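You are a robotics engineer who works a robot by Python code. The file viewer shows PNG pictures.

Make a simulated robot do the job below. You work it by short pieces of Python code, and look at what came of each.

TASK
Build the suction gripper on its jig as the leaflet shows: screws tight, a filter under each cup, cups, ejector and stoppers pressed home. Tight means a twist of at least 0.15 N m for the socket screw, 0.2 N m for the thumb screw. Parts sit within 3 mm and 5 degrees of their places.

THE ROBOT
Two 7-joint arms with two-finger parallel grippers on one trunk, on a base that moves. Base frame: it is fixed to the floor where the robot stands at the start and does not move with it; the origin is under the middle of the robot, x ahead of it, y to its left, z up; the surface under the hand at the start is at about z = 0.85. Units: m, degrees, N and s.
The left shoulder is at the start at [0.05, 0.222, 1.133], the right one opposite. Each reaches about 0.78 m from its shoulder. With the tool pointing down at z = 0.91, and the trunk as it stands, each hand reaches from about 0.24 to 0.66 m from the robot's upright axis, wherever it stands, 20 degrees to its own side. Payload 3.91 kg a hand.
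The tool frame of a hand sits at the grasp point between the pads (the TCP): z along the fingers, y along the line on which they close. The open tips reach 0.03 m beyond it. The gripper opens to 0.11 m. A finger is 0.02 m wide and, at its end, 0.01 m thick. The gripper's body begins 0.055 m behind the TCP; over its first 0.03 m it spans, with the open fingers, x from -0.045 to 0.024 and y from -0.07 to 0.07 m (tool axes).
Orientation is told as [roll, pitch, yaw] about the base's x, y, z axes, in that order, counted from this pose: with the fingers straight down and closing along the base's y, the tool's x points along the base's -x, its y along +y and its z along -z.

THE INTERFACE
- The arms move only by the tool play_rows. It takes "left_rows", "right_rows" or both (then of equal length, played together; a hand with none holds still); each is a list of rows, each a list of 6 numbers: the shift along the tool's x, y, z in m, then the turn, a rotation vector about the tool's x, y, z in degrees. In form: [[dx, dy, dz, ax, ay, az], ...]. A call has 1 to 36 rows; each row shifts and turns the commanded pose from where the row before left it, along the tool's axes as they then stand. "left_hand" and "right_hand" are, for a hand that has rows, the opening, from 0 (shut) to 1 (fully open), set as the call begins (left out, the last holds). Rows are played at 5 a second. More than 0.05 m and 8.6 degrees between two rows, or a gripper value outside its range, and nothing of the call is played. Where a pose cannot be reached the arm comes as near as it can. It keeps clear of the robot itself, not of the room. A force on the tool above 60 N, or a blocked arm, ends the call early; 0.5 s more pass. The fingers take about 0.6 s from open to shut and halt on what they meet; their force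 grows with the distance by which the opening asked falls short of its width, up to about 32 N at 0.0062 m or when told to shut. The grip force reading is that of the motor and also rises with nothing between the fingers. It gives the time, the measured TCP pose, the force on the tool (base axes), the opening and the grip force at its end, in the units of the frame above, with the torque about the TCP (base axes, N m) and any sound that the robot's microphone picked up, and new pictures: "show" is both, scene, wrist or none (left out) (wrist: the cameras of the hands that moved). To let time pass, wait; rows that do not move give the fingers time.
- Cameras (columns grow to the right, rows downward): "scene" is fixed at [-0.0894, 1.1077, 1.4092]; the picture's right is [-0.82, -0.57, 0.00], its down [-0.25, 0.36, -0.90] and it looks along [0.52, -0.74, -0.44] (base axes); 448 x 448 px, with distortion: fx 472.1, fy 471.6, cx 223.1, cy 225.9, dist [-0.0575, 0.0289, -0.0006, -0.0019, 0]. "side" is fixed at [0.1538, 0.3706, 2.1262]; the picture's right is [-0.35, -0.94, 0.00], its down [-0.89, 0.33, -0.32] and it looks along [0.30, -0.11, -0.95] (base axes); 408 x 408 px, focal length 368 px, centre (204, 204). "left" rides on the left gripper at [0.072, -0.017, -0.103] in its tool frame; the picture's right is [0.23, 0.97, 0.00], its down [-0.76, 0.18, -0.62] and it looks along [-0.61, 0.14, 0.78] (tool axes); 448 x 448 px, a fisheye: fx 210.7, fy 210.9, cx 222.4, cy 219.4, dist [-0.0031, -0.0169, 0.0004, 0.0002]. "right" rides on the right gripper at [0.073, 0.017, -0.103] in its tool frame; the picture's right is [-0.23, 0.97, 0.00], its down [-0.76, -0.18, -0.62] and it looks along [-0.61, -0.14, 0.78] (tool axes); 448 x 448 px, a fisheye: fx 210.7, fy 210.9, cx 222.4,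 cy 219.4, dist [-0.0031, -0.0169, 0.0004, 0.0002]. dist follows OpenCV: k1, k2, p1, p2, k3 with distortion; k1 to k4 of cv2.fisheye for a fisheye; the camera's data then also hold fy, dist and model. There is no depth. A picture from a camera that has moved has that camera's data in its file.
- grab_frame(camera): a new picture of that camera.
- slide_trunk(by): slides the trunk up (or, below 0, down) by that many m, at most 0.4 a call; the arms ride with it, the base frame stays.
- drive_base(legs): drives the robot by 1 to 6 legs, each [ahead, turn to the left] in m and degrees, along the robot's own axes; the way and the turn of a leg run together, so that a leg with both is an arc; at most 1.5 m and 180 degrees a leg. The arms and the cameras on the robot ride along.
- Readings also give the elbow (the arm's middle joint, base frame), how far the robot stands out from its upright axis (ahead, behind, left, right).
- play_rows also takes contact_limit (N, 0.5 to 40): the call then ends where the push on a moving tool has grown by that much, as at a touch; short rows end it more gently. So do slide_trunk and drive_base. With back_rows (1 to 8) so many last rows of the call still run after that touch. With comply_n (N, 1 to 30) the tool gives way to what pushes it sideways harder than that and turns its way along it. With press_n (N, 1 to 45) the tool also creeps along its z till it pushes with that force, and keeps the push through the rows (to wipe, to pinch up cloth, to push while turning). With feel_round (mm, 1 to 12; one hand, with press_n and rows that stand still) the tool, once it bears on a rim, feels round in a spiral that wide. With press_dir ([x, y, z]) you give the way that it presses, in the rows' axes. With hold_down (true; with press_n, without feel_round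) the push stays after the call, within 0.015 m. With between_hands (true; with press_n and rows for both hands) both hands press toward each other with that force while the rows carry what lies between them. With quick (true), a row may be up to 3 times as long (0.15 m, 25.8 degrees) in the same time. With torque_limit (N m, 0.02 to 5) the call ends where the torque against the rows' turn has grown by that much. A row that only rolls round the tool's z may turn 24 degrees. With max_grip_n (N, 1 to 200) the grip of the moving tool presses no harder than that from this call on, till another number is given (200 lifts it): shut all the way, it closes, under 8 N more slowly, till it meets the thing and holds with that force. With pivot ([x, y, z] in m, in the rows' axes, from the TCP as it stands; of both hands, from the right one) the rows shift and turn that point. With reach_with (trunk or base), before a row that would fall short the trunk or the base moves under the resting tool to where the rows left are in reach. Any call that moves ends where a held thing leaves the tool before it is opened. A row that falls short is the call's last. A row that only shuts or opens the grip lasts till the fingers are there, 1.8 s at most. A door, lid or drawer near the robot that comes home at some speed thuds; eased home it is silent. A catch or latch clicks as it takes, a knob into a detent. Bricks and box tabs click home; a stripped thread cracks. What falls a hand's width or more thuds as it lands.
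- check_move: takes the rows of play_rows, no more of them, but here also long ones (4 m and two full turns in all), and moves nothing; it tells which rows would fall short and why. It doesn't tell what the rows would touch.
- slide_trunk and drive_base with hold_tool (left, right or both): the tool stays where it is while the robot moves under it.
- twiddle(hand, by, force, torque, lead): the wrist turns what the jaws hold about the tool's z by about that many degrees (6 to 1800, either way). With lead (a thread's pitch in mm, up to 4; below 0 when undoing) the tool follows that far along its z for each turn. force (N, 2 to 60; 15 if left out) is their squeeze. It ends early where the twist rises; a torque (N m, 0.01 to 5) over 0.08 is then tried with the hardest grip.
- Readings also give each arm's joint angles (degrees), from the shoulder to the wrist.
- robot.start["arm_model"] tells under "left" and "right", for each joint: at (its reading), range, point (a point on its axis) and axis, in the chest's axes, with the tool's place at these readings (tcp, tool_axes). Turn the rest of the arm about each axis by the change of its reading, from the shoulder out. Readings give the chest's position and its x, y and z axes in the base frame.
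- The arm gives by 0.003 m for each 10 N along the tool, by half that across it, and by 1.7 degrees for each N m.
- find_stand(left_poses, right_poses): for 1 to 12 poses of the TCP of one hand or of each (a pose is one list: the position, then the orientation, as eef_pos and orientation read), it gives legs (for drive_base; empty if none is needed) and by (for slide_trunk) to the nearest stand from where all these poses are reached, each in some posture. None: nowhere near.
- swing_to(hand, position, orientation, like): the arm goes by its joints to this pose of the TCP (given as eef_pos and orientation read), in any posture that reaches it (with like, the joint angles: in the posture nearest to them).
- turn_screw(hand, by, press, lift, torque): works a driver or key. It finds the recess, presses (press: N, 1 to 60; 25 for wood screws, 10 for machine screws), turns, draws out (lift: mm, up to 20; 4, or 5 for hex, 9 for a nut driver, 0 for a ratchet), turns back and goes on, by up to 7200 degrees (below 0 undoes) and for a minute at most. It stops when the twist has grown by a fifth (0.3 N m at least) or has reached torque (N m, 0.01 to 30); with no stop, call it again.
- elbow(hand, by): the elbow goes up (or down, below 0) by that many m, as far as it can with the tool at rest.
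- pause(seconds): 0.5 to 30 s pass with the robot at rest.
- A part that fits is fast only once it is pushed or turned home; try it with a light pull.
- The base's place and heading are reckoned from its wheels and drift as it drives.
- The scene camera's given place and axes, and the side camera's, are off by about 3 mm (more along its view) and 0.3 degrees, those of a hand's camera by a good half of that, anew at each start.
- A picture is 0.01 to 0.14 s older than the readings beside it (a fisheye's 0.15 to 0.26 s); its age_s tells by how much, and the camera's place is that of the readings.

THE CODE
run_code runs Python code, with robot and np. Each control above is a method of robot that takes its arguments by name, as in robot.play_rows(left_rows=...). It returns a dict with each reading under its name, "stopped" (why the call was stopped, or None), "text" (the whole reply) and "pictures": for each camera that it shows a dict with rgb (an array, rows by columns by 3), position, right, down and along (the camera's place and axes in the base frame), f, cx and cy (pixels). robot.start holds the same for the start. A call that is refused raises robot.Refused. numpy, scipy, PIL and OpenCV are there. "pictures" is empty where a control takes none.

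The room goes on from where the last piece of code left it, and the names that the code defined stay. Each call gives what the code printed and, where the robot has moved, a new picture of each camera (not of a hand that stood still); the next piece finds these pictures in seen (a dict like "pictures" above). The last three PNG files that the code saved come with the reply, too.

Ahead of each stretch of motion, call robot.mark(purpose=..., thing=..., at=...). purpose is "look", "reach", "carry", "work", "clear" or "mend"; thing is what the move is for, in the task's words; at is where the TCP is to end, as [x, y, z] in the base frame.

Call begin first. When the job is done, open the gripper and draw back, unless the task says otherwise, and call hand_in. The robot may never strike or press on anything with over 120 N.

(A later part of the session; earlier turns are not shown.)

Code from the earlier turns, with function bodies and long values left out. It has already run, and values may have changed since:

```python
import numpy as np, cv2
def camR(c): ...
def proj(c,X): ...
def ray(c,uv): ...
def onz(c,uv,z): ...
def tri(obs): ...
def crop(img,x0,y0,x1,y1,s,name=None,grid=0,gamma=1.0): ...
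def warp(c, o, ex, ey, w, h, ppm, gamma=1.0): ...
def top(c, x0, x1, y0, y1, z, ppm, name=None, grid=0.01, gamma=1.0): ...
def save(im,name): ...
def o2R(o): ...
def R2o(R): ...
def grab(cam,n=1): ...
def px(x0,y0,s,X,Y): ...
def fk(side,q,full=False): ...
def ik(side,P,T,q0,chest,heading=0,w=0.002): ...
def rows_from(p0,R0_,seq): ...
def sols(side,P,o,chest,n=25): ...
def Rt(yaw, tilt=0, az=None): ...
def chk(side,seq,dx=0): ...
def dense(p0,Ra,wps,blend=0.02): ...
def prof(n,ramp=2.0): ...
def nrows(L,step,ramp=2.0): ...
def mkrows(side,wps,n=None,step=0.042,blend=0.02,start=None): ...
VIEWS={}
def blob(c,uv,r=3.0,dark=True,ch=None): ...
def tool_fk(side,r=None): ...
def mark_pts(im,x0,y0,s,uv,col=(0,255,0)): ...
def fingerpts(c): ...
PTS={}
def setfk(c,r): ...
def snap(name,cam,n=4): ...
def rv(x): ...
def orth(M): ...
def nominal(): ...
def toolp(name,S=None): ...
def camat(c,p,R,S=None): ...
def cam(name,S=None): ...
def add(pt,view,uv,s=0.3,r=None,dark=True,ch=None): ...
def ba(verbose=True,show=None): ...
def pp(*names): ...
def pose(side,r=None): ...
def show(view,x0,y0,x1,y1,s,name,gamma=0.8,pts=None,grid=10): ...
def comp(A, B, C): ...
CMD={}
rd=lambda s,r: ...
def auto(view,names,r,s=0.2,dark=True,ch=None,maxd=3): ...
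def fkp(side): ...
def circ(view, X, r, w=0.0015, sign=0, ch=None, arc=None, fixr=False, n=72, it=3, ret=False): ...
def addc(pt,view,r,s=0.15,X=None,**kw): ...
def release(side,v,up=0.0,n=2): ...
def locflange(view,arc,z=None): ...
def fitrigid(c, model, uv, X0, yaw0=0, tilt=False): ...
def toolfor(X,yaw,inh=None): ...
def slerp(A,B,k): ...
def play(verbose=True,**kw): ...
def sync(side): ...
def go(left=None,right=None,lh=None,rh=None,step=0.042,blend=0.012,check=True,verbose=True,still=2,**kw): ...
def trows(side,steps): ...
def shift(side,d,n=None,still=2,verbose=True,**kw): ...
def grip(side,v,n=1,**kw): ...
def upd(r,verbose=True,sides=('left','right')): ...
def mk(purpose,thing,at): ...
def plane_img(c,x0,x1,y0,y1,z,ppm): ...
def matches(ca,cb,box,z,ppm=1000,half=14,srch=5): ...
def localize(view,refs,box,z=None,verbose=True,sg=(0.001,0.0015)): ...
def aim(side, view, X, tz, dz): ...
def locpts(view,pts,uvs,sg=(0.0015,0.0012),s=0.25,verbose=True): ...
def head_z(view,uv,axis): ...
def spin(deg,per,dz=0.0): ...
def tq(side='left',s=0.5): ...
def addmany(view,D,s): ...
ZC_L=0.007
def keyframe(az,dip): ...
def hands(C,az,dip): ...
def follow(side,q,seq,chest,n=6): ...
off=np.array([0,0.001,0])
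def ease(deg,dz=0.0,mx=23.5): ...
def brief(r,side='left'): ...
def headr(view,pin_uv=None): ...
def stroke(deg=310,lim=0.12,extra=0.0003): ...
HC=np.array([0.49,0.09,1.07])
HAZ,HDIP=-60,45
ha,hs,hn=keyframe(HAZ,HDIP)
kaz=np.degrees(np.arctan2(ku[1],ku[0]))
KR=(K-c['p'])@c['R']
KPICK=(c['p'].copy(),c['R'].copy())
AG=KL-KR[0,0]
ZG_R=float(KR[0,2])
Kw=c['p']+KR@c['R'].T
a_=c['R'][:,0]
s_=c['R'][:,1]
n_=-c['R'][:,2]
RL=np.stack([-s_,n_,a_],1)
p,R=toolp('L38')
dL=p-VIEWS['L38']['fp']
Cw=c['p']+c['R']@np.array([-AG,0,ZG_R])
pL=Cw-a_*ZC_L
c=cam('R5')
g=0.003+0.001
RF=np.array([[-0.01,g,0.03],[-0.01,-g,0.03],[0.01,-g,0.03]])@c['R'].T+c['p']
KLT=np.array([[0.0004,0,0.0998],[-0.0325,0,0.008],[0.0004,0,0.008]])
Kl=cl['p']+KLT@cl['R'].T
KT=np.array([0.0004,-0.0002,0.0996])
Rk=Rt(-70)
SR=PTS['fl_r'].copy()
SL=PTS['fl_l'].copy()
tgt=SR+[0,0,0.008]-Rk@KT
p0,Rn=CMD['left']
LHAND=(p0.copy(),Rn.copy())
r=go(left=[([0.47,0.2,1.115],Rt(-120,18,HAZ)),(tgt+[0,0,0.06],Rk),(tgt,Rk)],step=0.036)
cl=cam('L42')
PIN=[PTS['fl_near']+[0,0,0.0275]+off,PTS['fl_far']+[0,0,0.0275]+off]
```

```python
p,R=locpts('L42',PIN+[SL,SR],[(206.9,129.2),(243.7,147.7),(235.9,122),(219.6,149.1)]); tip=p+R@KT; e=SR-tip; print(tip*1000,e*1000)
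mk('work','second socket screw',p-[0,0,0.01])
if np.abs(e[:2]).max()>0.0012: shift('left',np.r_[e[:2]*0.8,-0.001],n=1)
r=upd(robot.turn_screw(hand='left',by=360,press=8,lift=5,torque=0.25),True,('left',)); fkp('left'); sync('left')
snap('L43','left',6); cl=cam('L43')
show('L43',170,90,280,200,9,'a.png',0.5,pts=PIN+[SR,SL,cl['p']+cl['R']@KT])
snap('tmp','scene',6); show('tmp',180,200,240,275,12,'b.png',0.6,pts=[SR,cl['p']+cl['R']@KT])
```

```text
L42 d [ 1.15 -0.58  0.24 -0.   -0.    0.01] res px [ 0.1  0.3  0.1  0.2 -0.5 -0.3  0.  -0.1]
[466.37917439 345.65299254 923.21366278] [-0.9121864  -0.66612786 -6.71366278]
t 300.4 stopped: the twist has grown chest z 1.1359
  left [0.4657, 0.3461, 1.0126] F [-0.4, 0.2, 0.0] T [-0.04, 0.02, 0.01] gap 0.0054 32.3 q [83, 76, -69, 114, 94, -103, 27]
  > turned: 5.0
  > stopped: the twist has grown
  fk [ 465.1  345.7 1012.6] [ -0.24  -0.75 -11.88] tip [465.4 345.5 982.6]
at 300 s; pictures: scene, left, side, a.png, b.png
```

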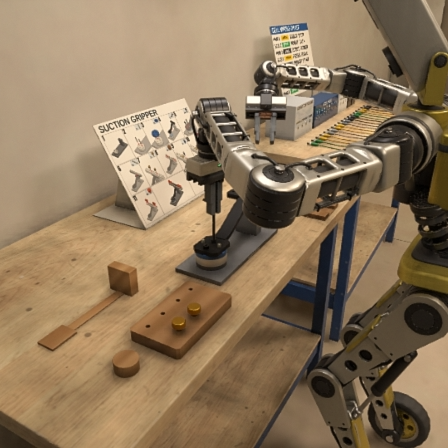

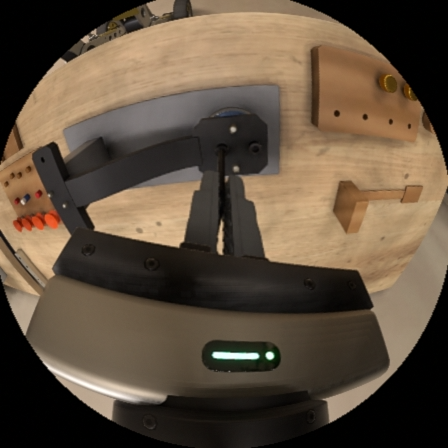

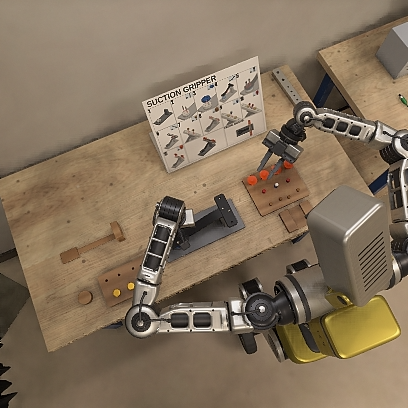

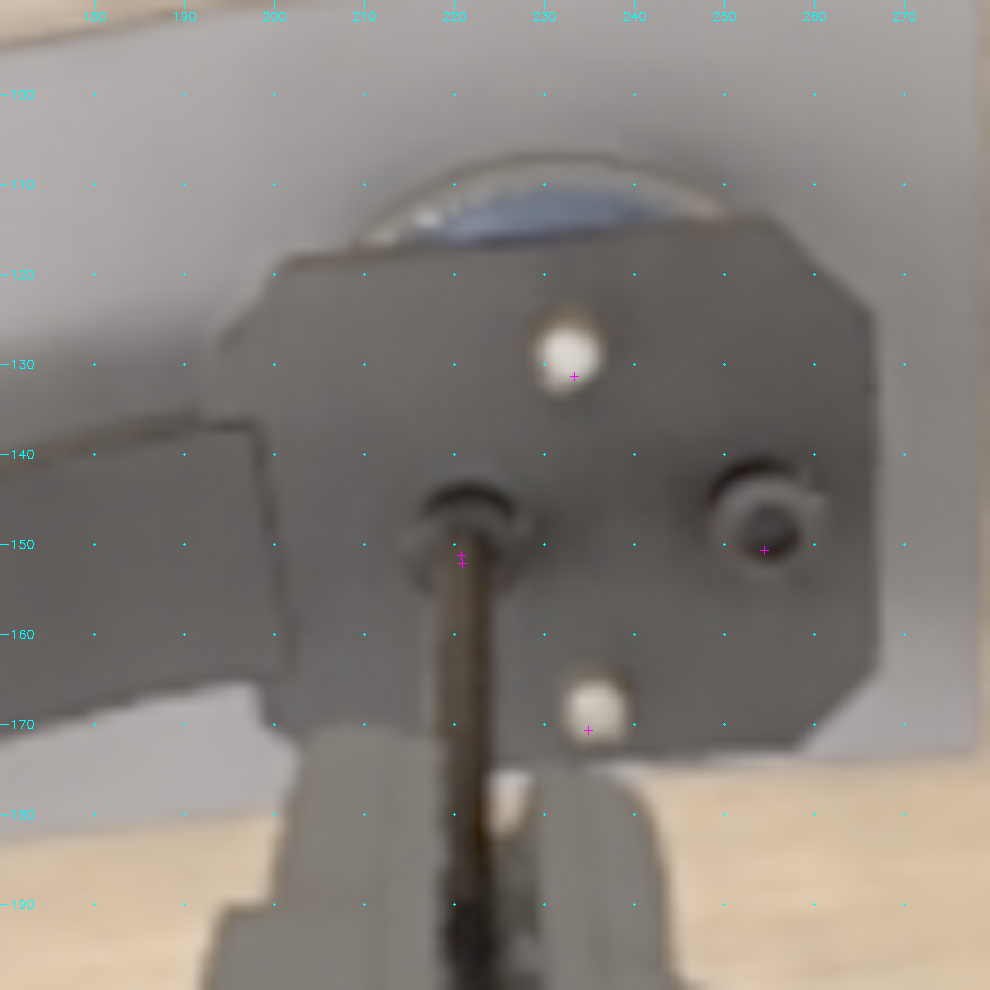

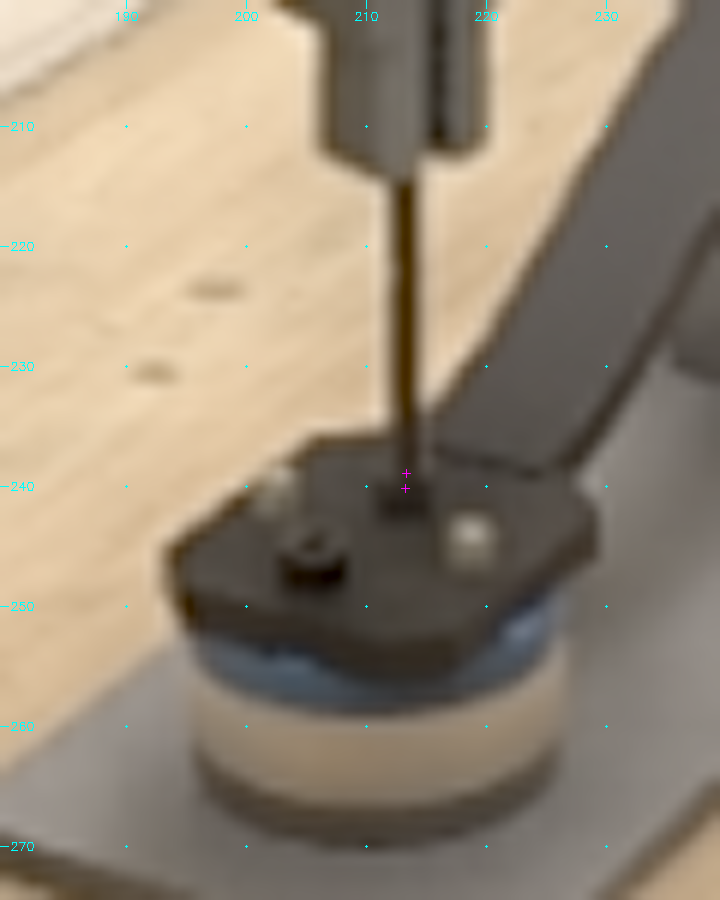

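```python
def tighten(side,goal,stepdeg=2.0,nmax=15):
    for i in range(nmax):
        r=play(False,**{side+'_rows':[[0,0,0,0,0,stepdeg]]}); T=r[side+'_ft_torque'][2]
        print('  ',i,'Tz',T,'yaw',R2o(pose(side)[1])[2].round(1),'gap',r[side+'_finger_gap'],'F',r[side+'_wrist_force'],[l for l in r['text'].split('\n') if 'sound' in l or 'heard' in l])
        if T>=goal or r['stopped']: break
    return r
r=tighten('left',0.24,3.0,10)
```

```text
0 Tz 0.2 yaw -14.1 gap 0.0054 F [-1.7, -1.1, 3.2] []
   1 Tz 0.31 yaw -17.0 gap 0.0055 F [0.7, -2.3, -0.9] []
at 301 s; pictures: scene, left, side
```

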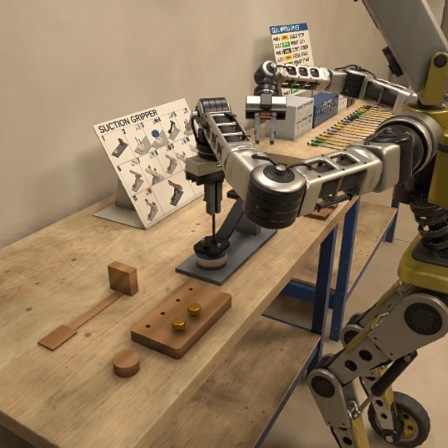

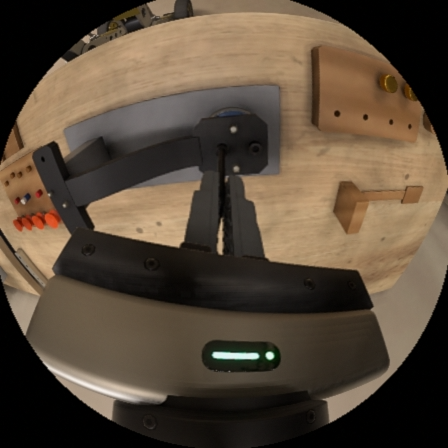

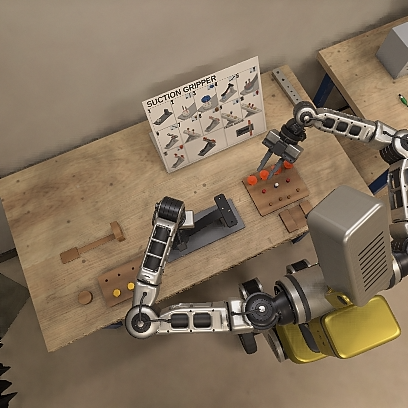

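```python
r=play(False,left_rows=[[0,0,0,0,0,-5.0]]); print(r['left_ft_torque'])
p0,Rn=CMD['left']; Rk=Rt(-30); tgt=SL+[0,0,0.0065]-Rk@KT+[-0.0008,0,0]
mk('reach','first socket screw',tgt)
r=go(left=[(p0+[0,0,0.016],Rn),(tgt+[0,0,0.006],Rk),(tgt,Rk)],step=0.014,blend=0.003)
snap('L44','left',6); cl=cam('L44')
uv=[blob(cl,proj(cl,q)[0],4.5,False) for q in PIN]+[blob(cl,proj(cl,SR)[0],4.5)]; print(uv)
p,R=locpts('L44',PIN+[SR],uv); tip=p+R@KT; e=SL-tip; print(tip*1000,e*1000)
show('L44',160,100,270,200,9,'a.png',0.5,pts=PIN+[SR,SL,tip])
```

```text
[-0.13, 0.06, 0.06]
t 304.4 stopped: None chest z 1.136
  left [0.4633, 0.3774, 1.0224] F [-0.5, -0.7, 0.0] T [0.0, 0.0, 0.0] gap 0.0053 31.8 q [83, 79, -67, 112, 94, -105, 3]
  fk-cmd [-1.1 -0.3 -0.7] [ 0.18 -0.14 -0.04]
  fk [ 461.2  377.7 1021.9] [ 2.300e-01 -3.000e-02 -3.004e+01] tip [461.3 377.8 991.9]
[(194.87177982547763, 137.94561026333196), (210.8719159624071, 169.9395079549185), (192.52616547271182, 161.72974644913432)]
   L44 d [ 1.59 -0.23  3.06 -0.   -0.01 -0.  ] res px [ 0.   0.1  0.3  1.7 -0.4 -2.2]
[462.63177596 377.85950784 925.38258357] [ 0.02625871  0.18669194 -8.88258357]
at 304 s; pictures: scene, left, side, a.png
```

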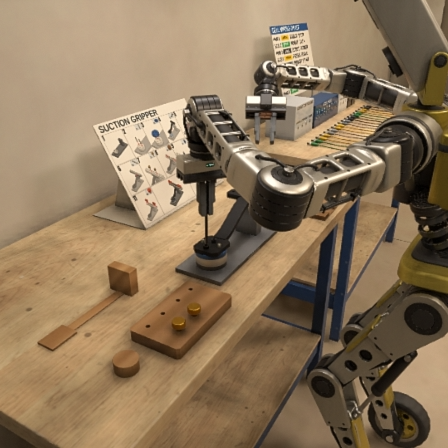

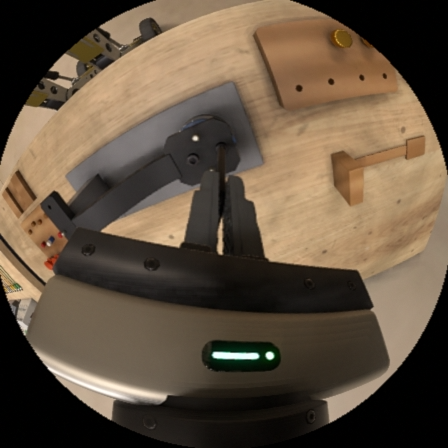

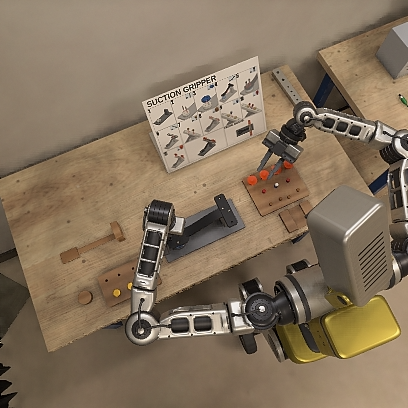

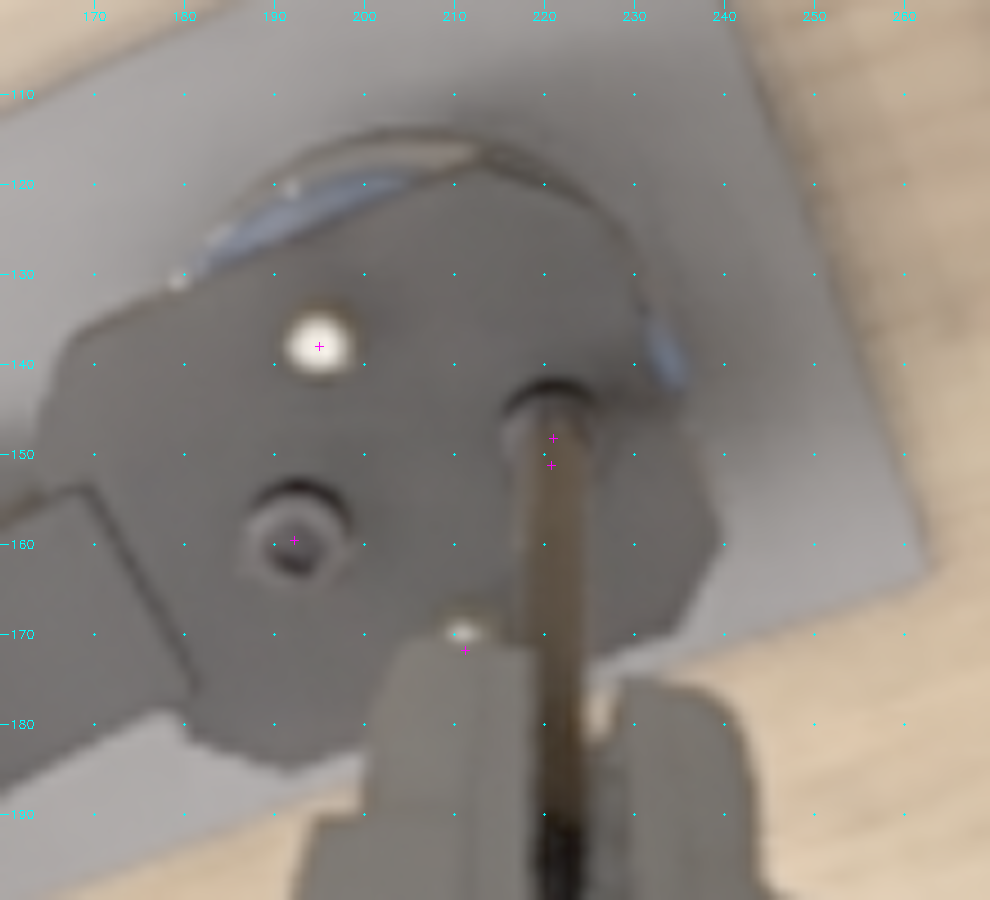

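```python
p,R=locpts('L44',[PIN[0],SR,SL],[(194.9,137.9),(192.3,159.9),(220.6,148.3)],sg=(0.001,0.001))
snap('tmp','scene',10); snap('tmp2','side',10); snap('R7','right',6)
a=crop(VIEWS['L43'],205,135,240,200,12,None,5,0.5); b=crop(VIEWS['L44'],205,135,240,200,12,None,5,0.5); c_=crop(VIEWS['L42'],205,135,240,200,12,None,5,0.5); save(np.hstack([c_,a,b]),'a.png')
show('tmp',185,195,230,260,14,'b.png',0.5,pts=[SL,p+R@KT,p+R@[0.0004,0,0.03],p+R@[0.0038,0,0.0995]])
cl=cam('L44'); d=R.T@ray(cl,(220.8,147.8))[0]; o=R.T@(cl['position']-p); print((o+d*(0.0995-o[2])/d[2])*1000)
```

```text
L44 d [ 2.1  -0.58  0.92 -0.   -0.   -0.  ] res px [-0.1  0.1 -0.2 -0.1  0.5  0.1]
[ 3.96110518 -0.96301736 99.5       ]
at 304 s; pictures: a.png, b.png
```

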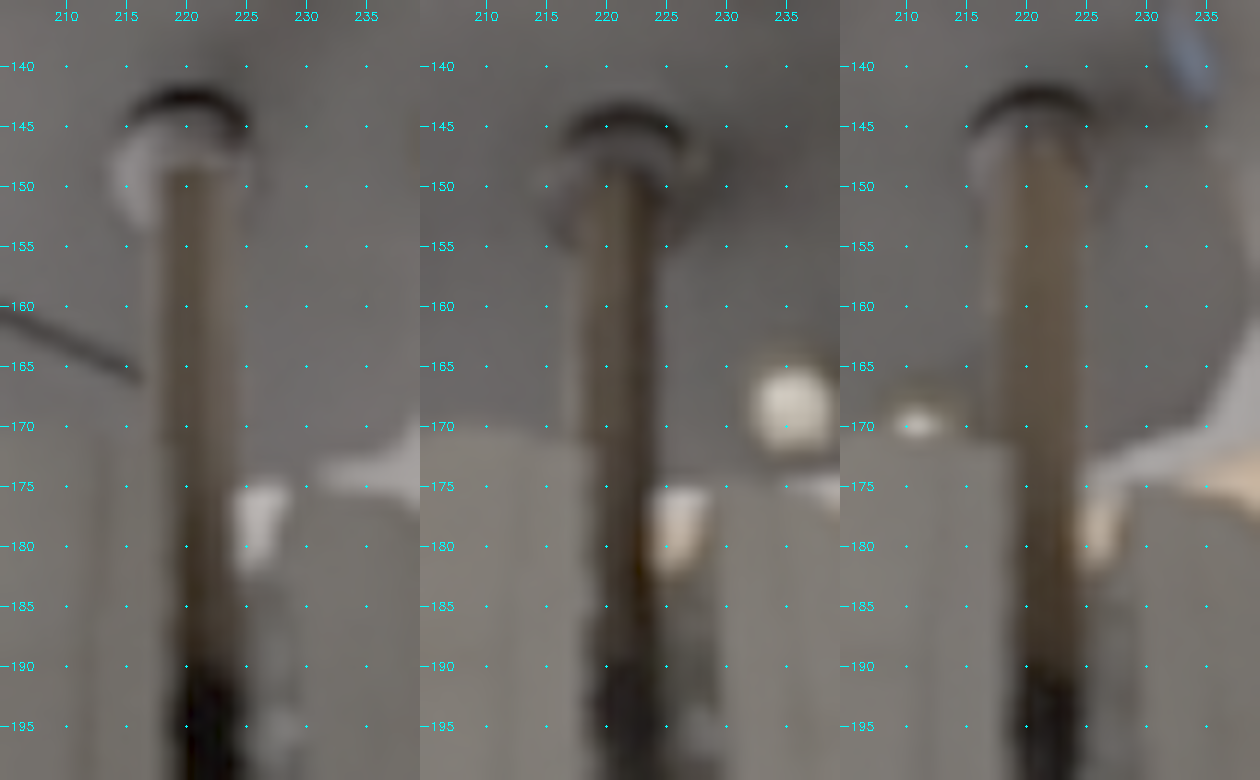

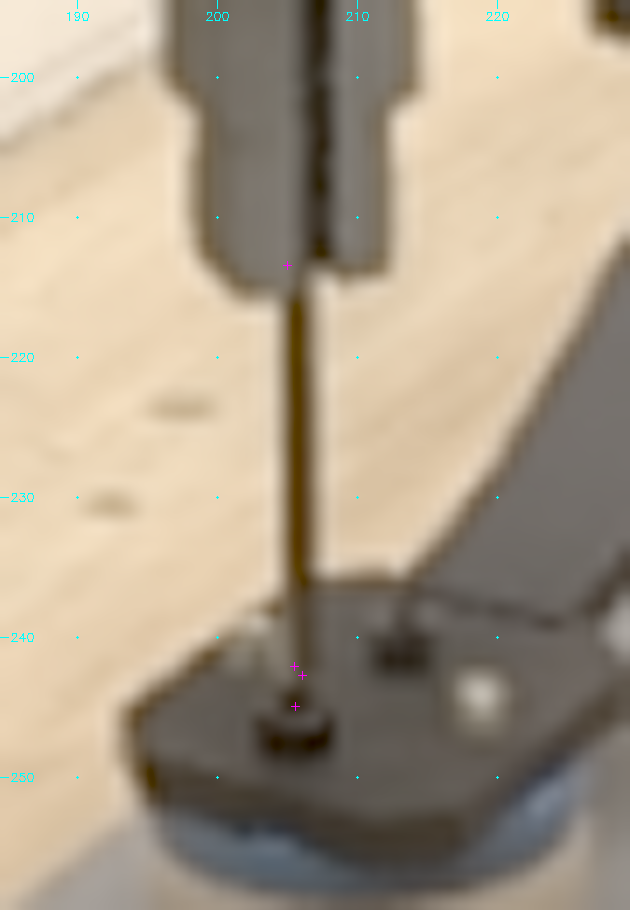

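```python
KT=np.array([0.0026,-0.0003,0.0995]); tip=p+R@KT; e=SL-tip; print(tip*1000,e*1000)
mk('work','first socket screw',p-[0,0,0.01])
shift('left',np.r_[e[:2],-0.001],n=1,still=0)
r=upd(robot.turn_screw(hand='left',by=360,press=8,lift=5,torque=0.25),True,('left',)); fkp('left'); sync('left')
snap('L45','left',6); cl=cam('L45')
show('L45',170,90,280,200,9,'a.png',0.5,pts=PIN+[SR,SL,cl['p']+cl['R']@KT])
```

```text
[461.17965924 378.51926347 923.34505733] [ 1.47837544 -0.47306368 -6.84505733]
t 304.9 stopped: None chest z 1.136
  left [0.4634, 0.3766, 1.0208] F [0.2, 0.3, -0.2] T [0.01, 0.0, 0.03] gap 0.0053 32.3 q [83, 78, -67, 111, 94, -105, 3]
  fk-cmd [-0.1 -0.4 -0.4] [ 0.09 -0.15 -0.18]
  fk [ 463.1  377.  1020.8] [  0.23  -0.1  -30.19] tip [463.2 377.1 990.8]
t 323.5 stopped: the twist has grown chest z 1.1358
  left [0.4633, 0.3798, 1.0121] F [-1.0, 0.2, -0.2] T [-0.02, 0.02, 0.02] gap 0.0054 31.9 q [78, 79, -64, 110, 95, -104, -42]
  > turned: 5.0
  > stopped: the twist has grown
  fk [ 462.8  381.1 1012.3] [ -1.15  -1.19 -73.02] tip [462.4 380.3 982.3]
at 324 s; pictures: scene, left, side, a.png
```

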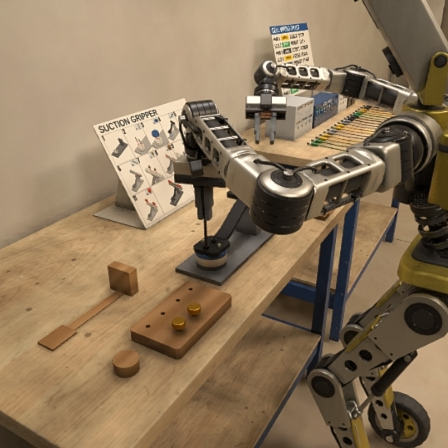

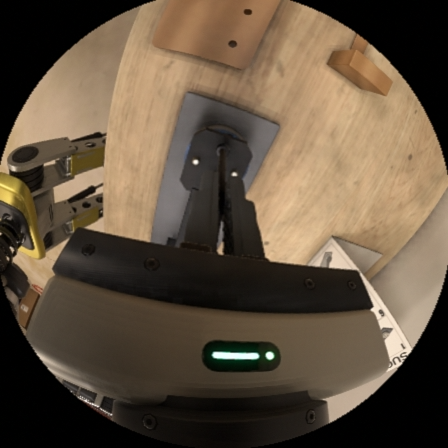

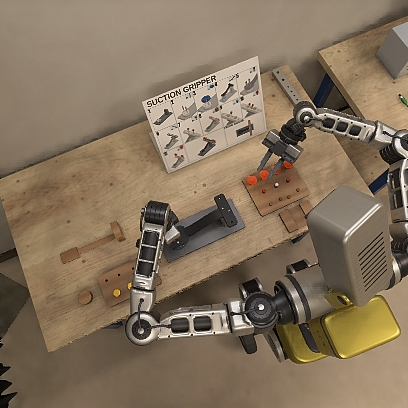

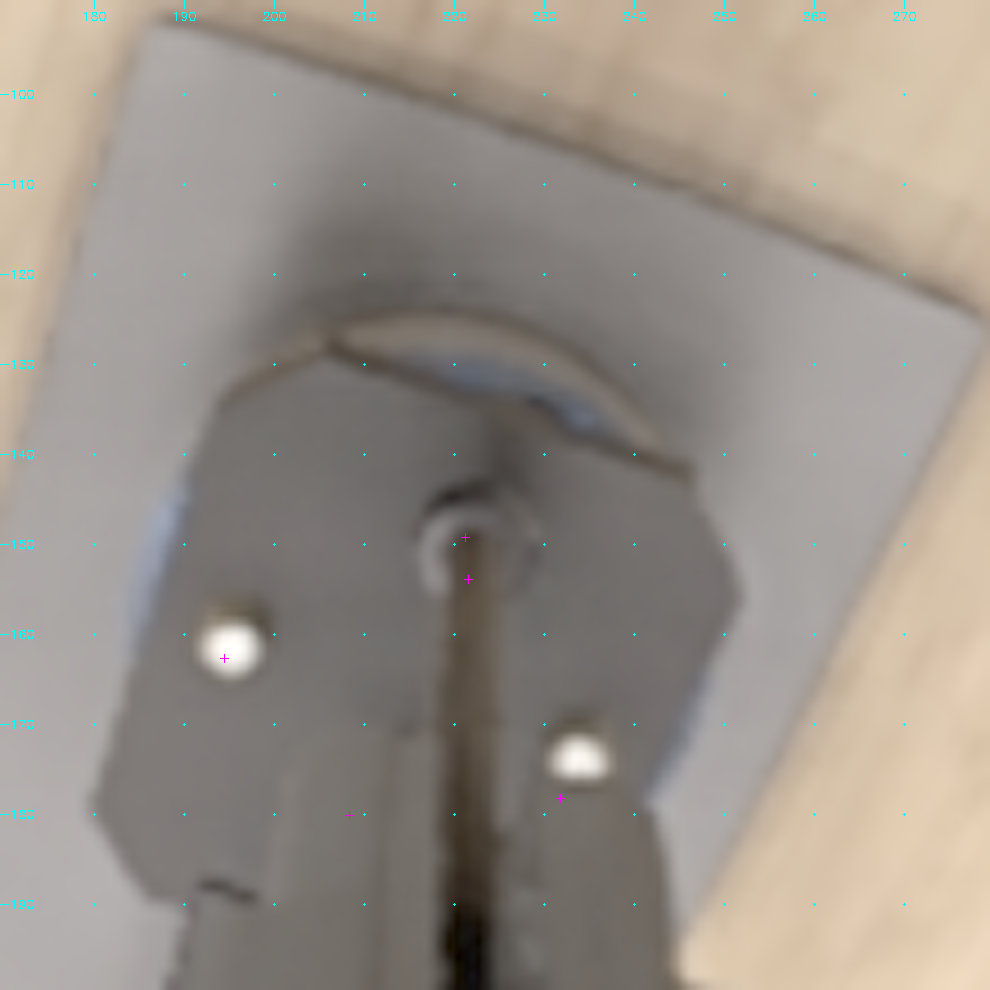

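```python
r=tighten('left',0.24,3.0,6)
r=play(False,left_rows=[[0,0,0,0,0,-5.0],[0.]*6,[0.]*6]); print(r['left_ft_torque'],r['left_wrist_force'])
snap('tmp','scene',8); snap('tmp2','side',8)
a=crop(VIEWS['scene4'],170,200,285,290,6,None,10,0.6); b=crop(VIEWS['tmp'],170,200,285,290,6,None,10,0.6); save(np.hstack([a,b]),'a.png')
a=crop(VIEWS['side3'],150,185,255,270,6,None,10,0.6); b=crop(VIEWS['tmp2'],150,185,255,270,6,None,10,0.6); save(np.hstack([a,b]),'b.png')
```

```text
0 Tz 0.22 yaw -75.7 gap 0.0054 F [-0.4, 0.0, 2.3] []
   1 Tz 0.32 yaw -78.4 gap 0.0055 F [-1.6, -2.0, 1.8] []
[0.01, 0.04, 0.04] [-0.1, -1.2, 2.1]
at 325 s; pictures: scene, side, a.png, b.png
```

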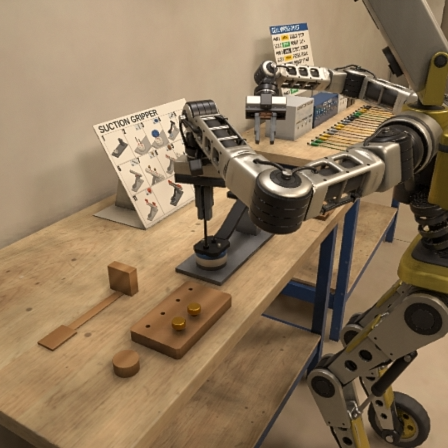

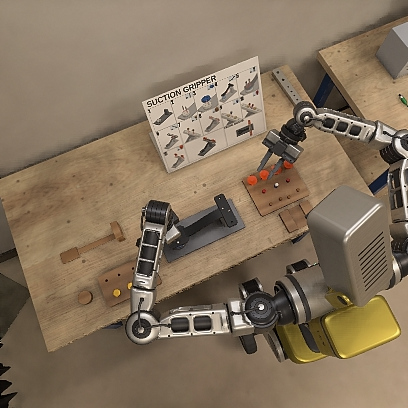

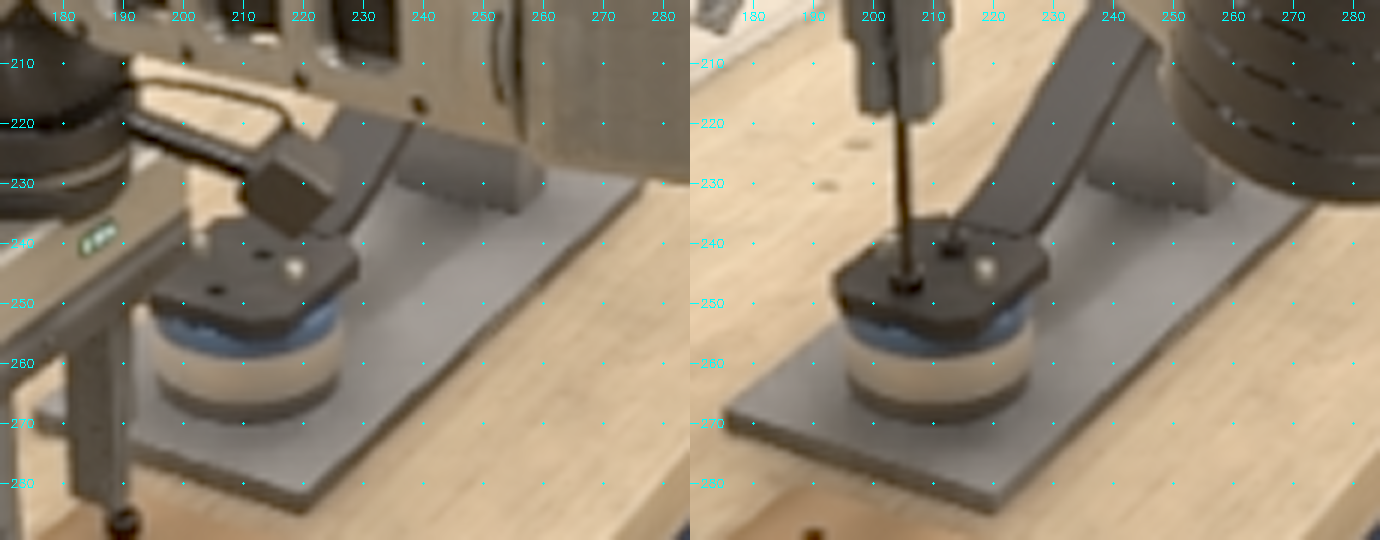

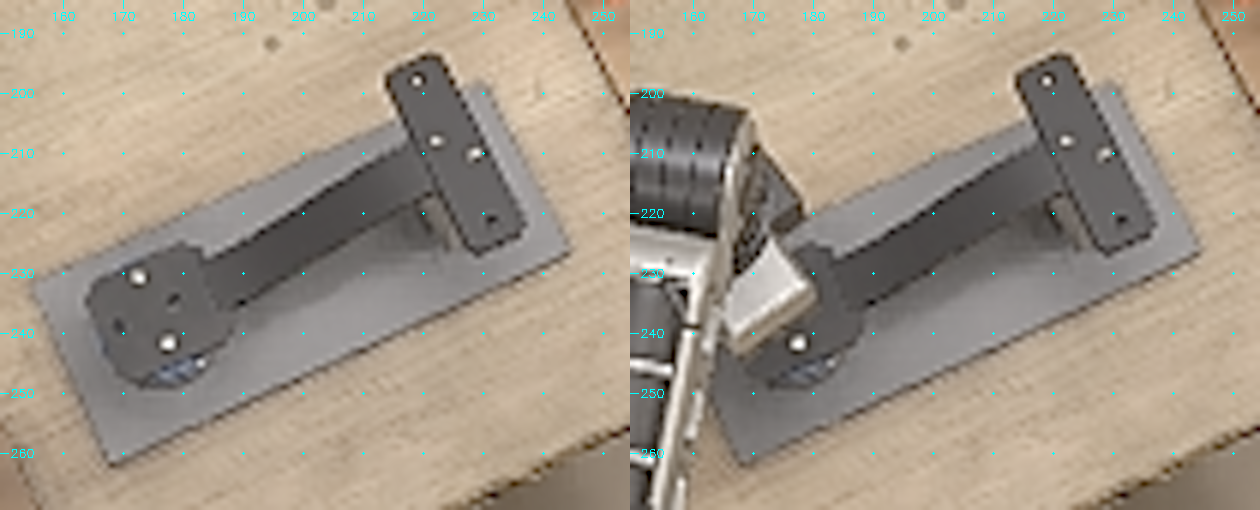

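```python
p0,Rn=CMD['left']; pl,Rl=LHAND
mk('carry','hex key',pl)
r=go(left=[(p0+[0,0,0.05],Rn),([0.465,0.24,1.125],Rt(-120,22,HAZ)),(pl-0.05*Rl[:,2],Rl),(pl,Rl)],step=0.036,blend=0.01)
snap('L46','left',6); snap('R8','right',6); cl=cam('L46')
Kl=cl['p']+np.array([KT,[0.0015,0,0.051],[0.001,0,0.008]])@cl['R'].T
show('L46',180,125,270,245,8,'a.png',0.6,pts=list(Kl)); show('R8',150,100,300,245,7,'b.png',0.6,pts=list(Kl))
```

```text
t 329.9 stopped: None chest z 1.138
  left [0.4871, 0.0954, 1.0728] F [-0.8, 0.8, 0.3] T [-0.01, 0.03, 0.0] gap 0.0054 32.0 q [72, 55, -54, 130, 87, -68, -78]
  fk-cmd [-1.7  2.2 -1.6] [-0.13 -0.05 -0.26]
  fk [ 486.9   96.5 1073. ] [ 4.5250e+01 -3.0000e-02 -1.5035e+02] tip [ 497.4   77.9 1051.8]
at 330 s; pictures: scene, left, side, a.png, b.png
```

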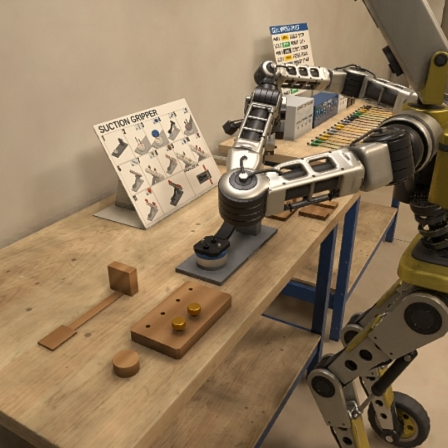

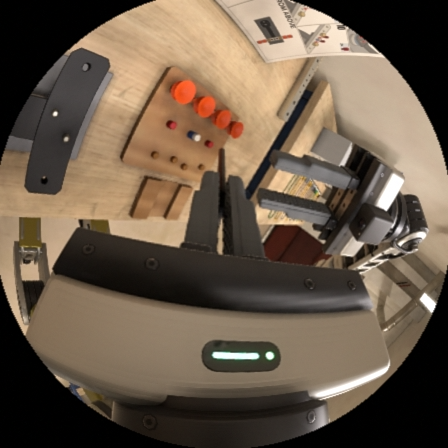

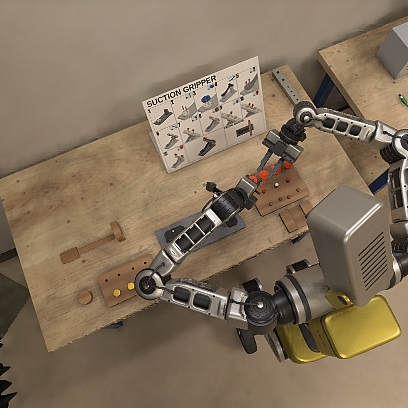

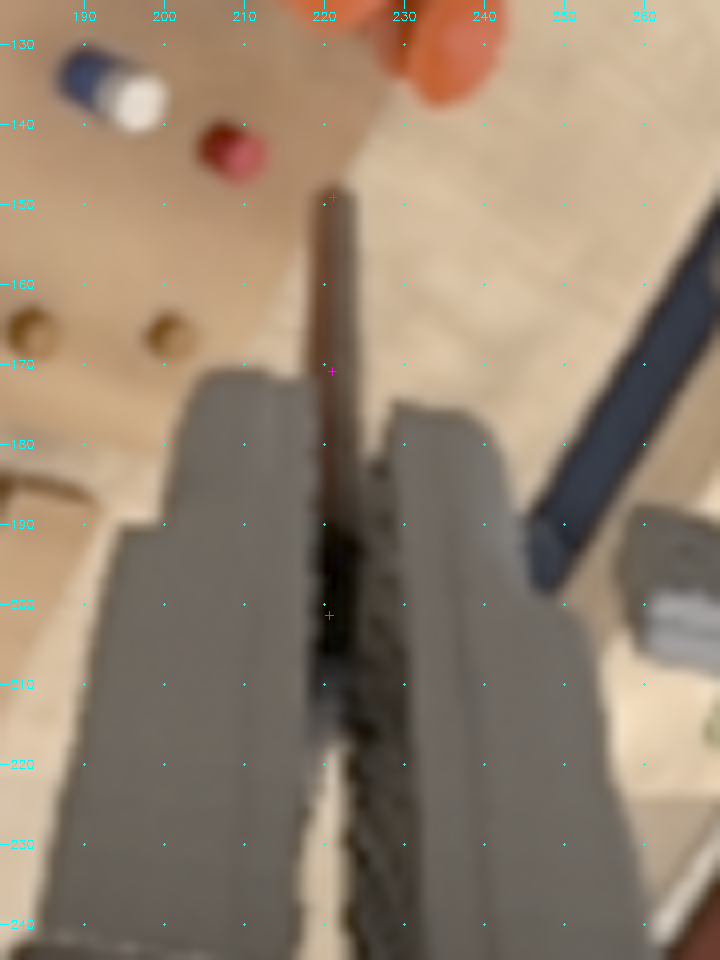

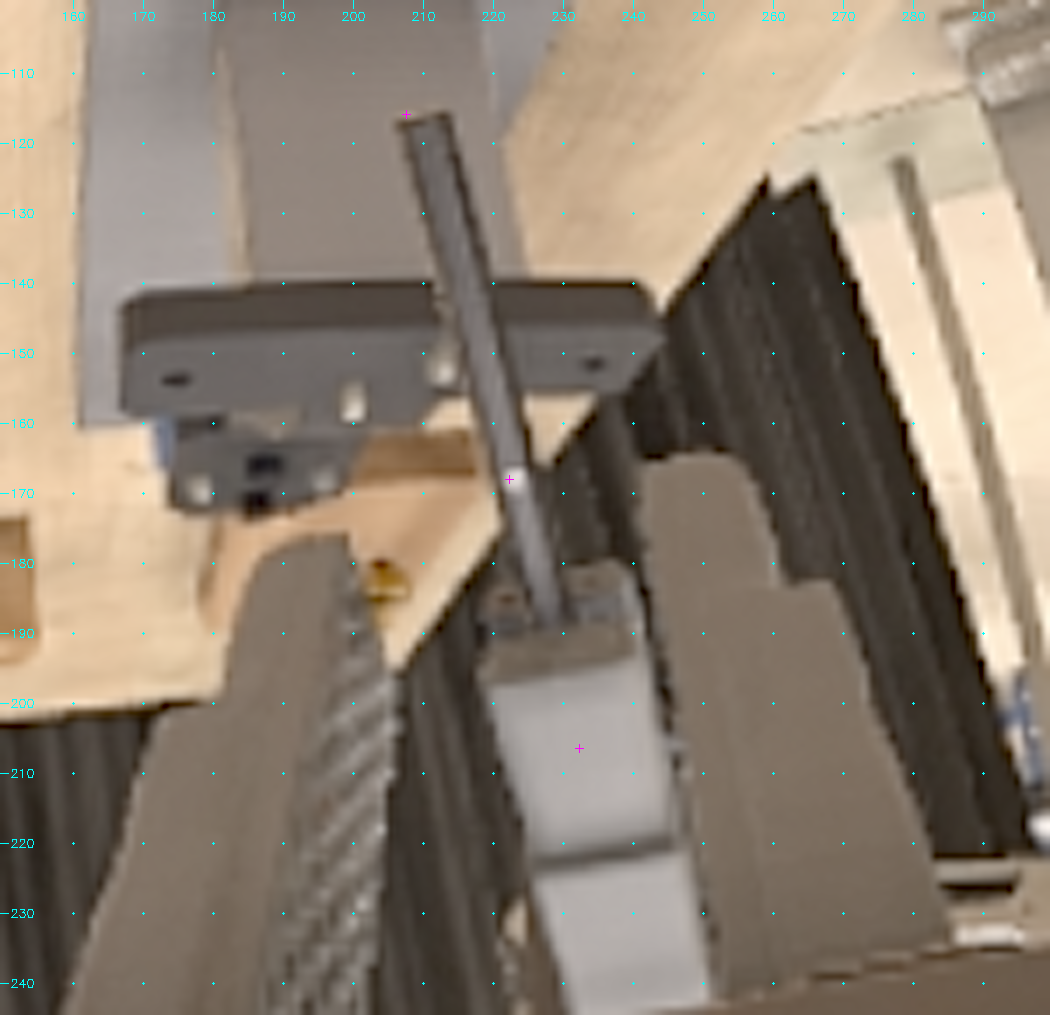

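```python
cl=cam('L46'); Rl=cl['R']; a_=Rl[:,2]; s_=-Rl[:,0]; n_=Rl[:,1]
Cw=cl['p']+Rl@np.array([0.0005,0,0.008]); RR=np.stack([a_,s_,-n_],1); pR=Cw+a_*AG+n_*ZG_R
mk('reach','hex key',pR)
r=go(right=[(pR,RR)],step=0.018,rh=0.2)
snap('R9','right',4); c=cam('R9'); print('tip px',proj(c,c['p']+c['R']@KR[0]))
show('R9',170,100,290,245,7,'a.png',0.6,pts=list(c['p']+KR@c['R'].T))
```

```text
t 331.4 stopped: None chest z 1.138
  right [0.5153, 0.0504, 1.0481] F [0.0, 0.4, -0.5] T [0.01, 0.0, 0.05] gap 0.0217 0.1 q [96, 21, -90, 83, -46, 70, 116]
  fk-cmd [-0.1  1.7  0.6] [ 0.   -0.11  0.35]
  fk [ 514.4   50.6 1048.8] [-9.0000e-02 -4.4690e+01  1.2006e+02] tip [ 503.9   68.9 1027.4]
tip px [[206.2 128.8]]
at 331 s; pictures: scene, right, side, a.png
```

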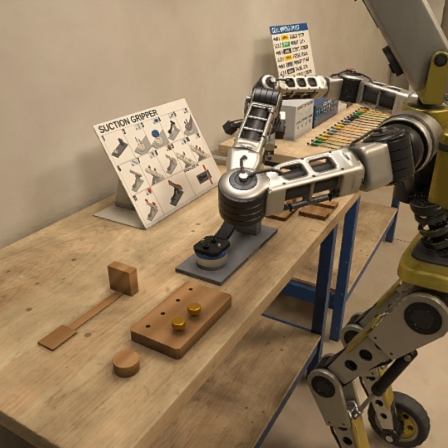

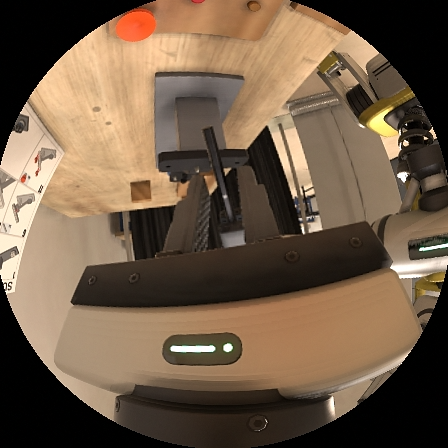

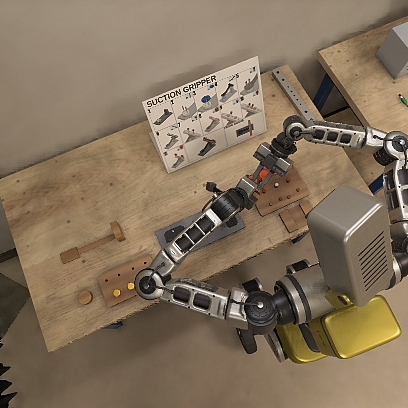

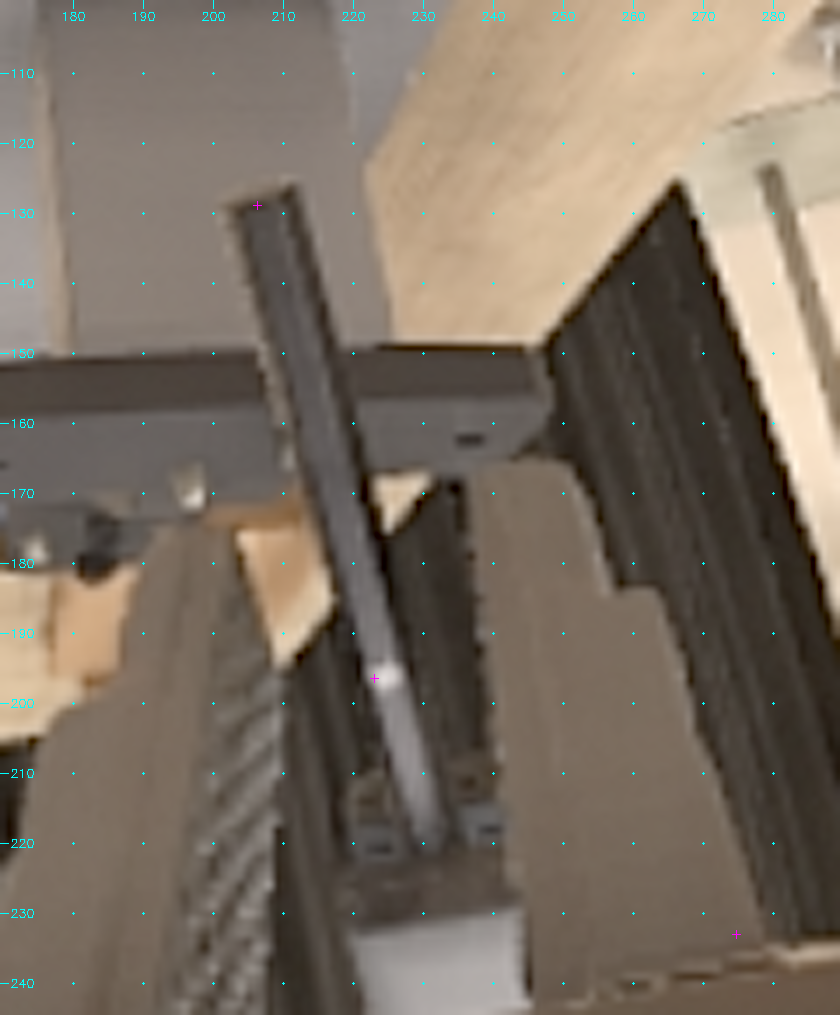

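```python
r=grip('right',0.0,3); assert 0.004<r['right_finger_gap']<0.008
p0,Rn=CMD['left']; mk('clear','hex key',p0-0.05*Rn[:,2])
r=grip('left',0.22,1); r=go(left=[(p0-0.05*Rn[:,2],Rn)],step=0.025,still=0)
pk,Rk_=KPICK; pk=pk+[0,-0.003,0]
(pM,RM),_=hands(HC+[-0.04,-0.12,-0.03],(kaz+HAZ)/2,HDIP*0.3)
mk('carry','hex key',pk)
r=go(right=[(pM,RM),(pk+[0,0,0.07],Rk_),(pk+[0,0,0.016],Rk_)],left=[([0.42,0.32,1.12],Rt(-75,15,HAZ)),([0.375,0.53,1.05],Rt(5))],lh=0.4,step=0.044)
snap('R10','right',6); snap('L47','left',6); localize('R10',['R2'],(0.33,0.47,-0.2,0.12)); c=cam('R10')
print(c['p']*1000,pk*1000)
show('R10',150,60,310,245,6,'a.png',0.6,pts=list(c['p']+KR@c['R'].T))
```

```text
t 332.4 stopped: None chest z 1.138
  right [0.5149, 0.05, 1.0481] F [-0.9, -1.3, -0.4] T [0.06, -0.08, 0.08] gap 0.0058 32.7 q [96, 21, -90, 83, -45, 70, 116]
  fk-cmd [-0.  -0.1  0.4] [-0.08  0.17  0.07]
  fk [ 514.5   49.8 1048.9] [  0.26 -44.74 119.64] tip [ 503.9   68.1 1027.6]
t 333.1 stopped: None chest z 1.138
  left [0.4872, 0.0955, 1.0731] F [0.0, 0.1, -1.5] T [-0.02, 0.01, 0.01] gap 0.0242 0.1 q [72, 55, -54, 129, 87, -68, -79]
  fk-cmd [-0.8  0.8 -0.1] [-0.16  0.1  -0.28]
  fk [ 486.7   96.4 1073.5] [  45.25   -0.18 -150.45] tip [ 497.2   77.8 1052.4]
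t 334.3 stopped: None chest z 1.138
  left [0.4704, 0.1248, 1.108] F [0.6, 0.4, -0.5] T [0.01, 0.01, 0.03] gap 0.0242 0.0 q [75, 61, -48, 130, 97, -71, -81]
  fk-cmd [ 1.4 -0.6 -0.7] [-0.17  0.08 -0.24]
  fk [ 471.3  125.7 1108.2] [  45.26   -0.17 -150.41] tip [ 481.8  107.2 1087. ]
t 339.5 stopped: None chest z 1.1335
  left [0.3748, 0.5283, 1.0516] F [0.0, 0.6, -0.5] T [0.0, 0.02, -0.01] gap 0.0442 0.1 q [74, 102, -57, 102, 97, -106, 6]
  right [0.3784, -0.08, 0.9057] F [0.2, 0.0, -0.2] T [0.02, 0.0, -0.01] gap 0.0058 32.3 q [89, 33, -98, 131, -96, 84, 11]
  fk-cmd [-1.2 -1.3  1.2] [ 0.13 -0.15 -0.18]
  fk [ 373.8  528.7 1051.2] [ 0.11 -0.16  4.82] tip [ 373.9  528.7 1021.2]
  fk-cmd [-2.6 -2.1  0.6] [-0.33  0.2  -0.22]
  fk [378.  -80.4 904.3] [ -0.23  -0.16 -92.2 ] tip [377.9 -80.5 874.3]
   R10 10 matches; d [-0.07 -0.35  0.08 -0.   -0.    0.02] res 0.19
[377.96301035 -80.79071672 904.39834535] [380.60438388 -78.37558646 887.69546328]
at 340 s; pictures: scene, right, left, side, a.png
```

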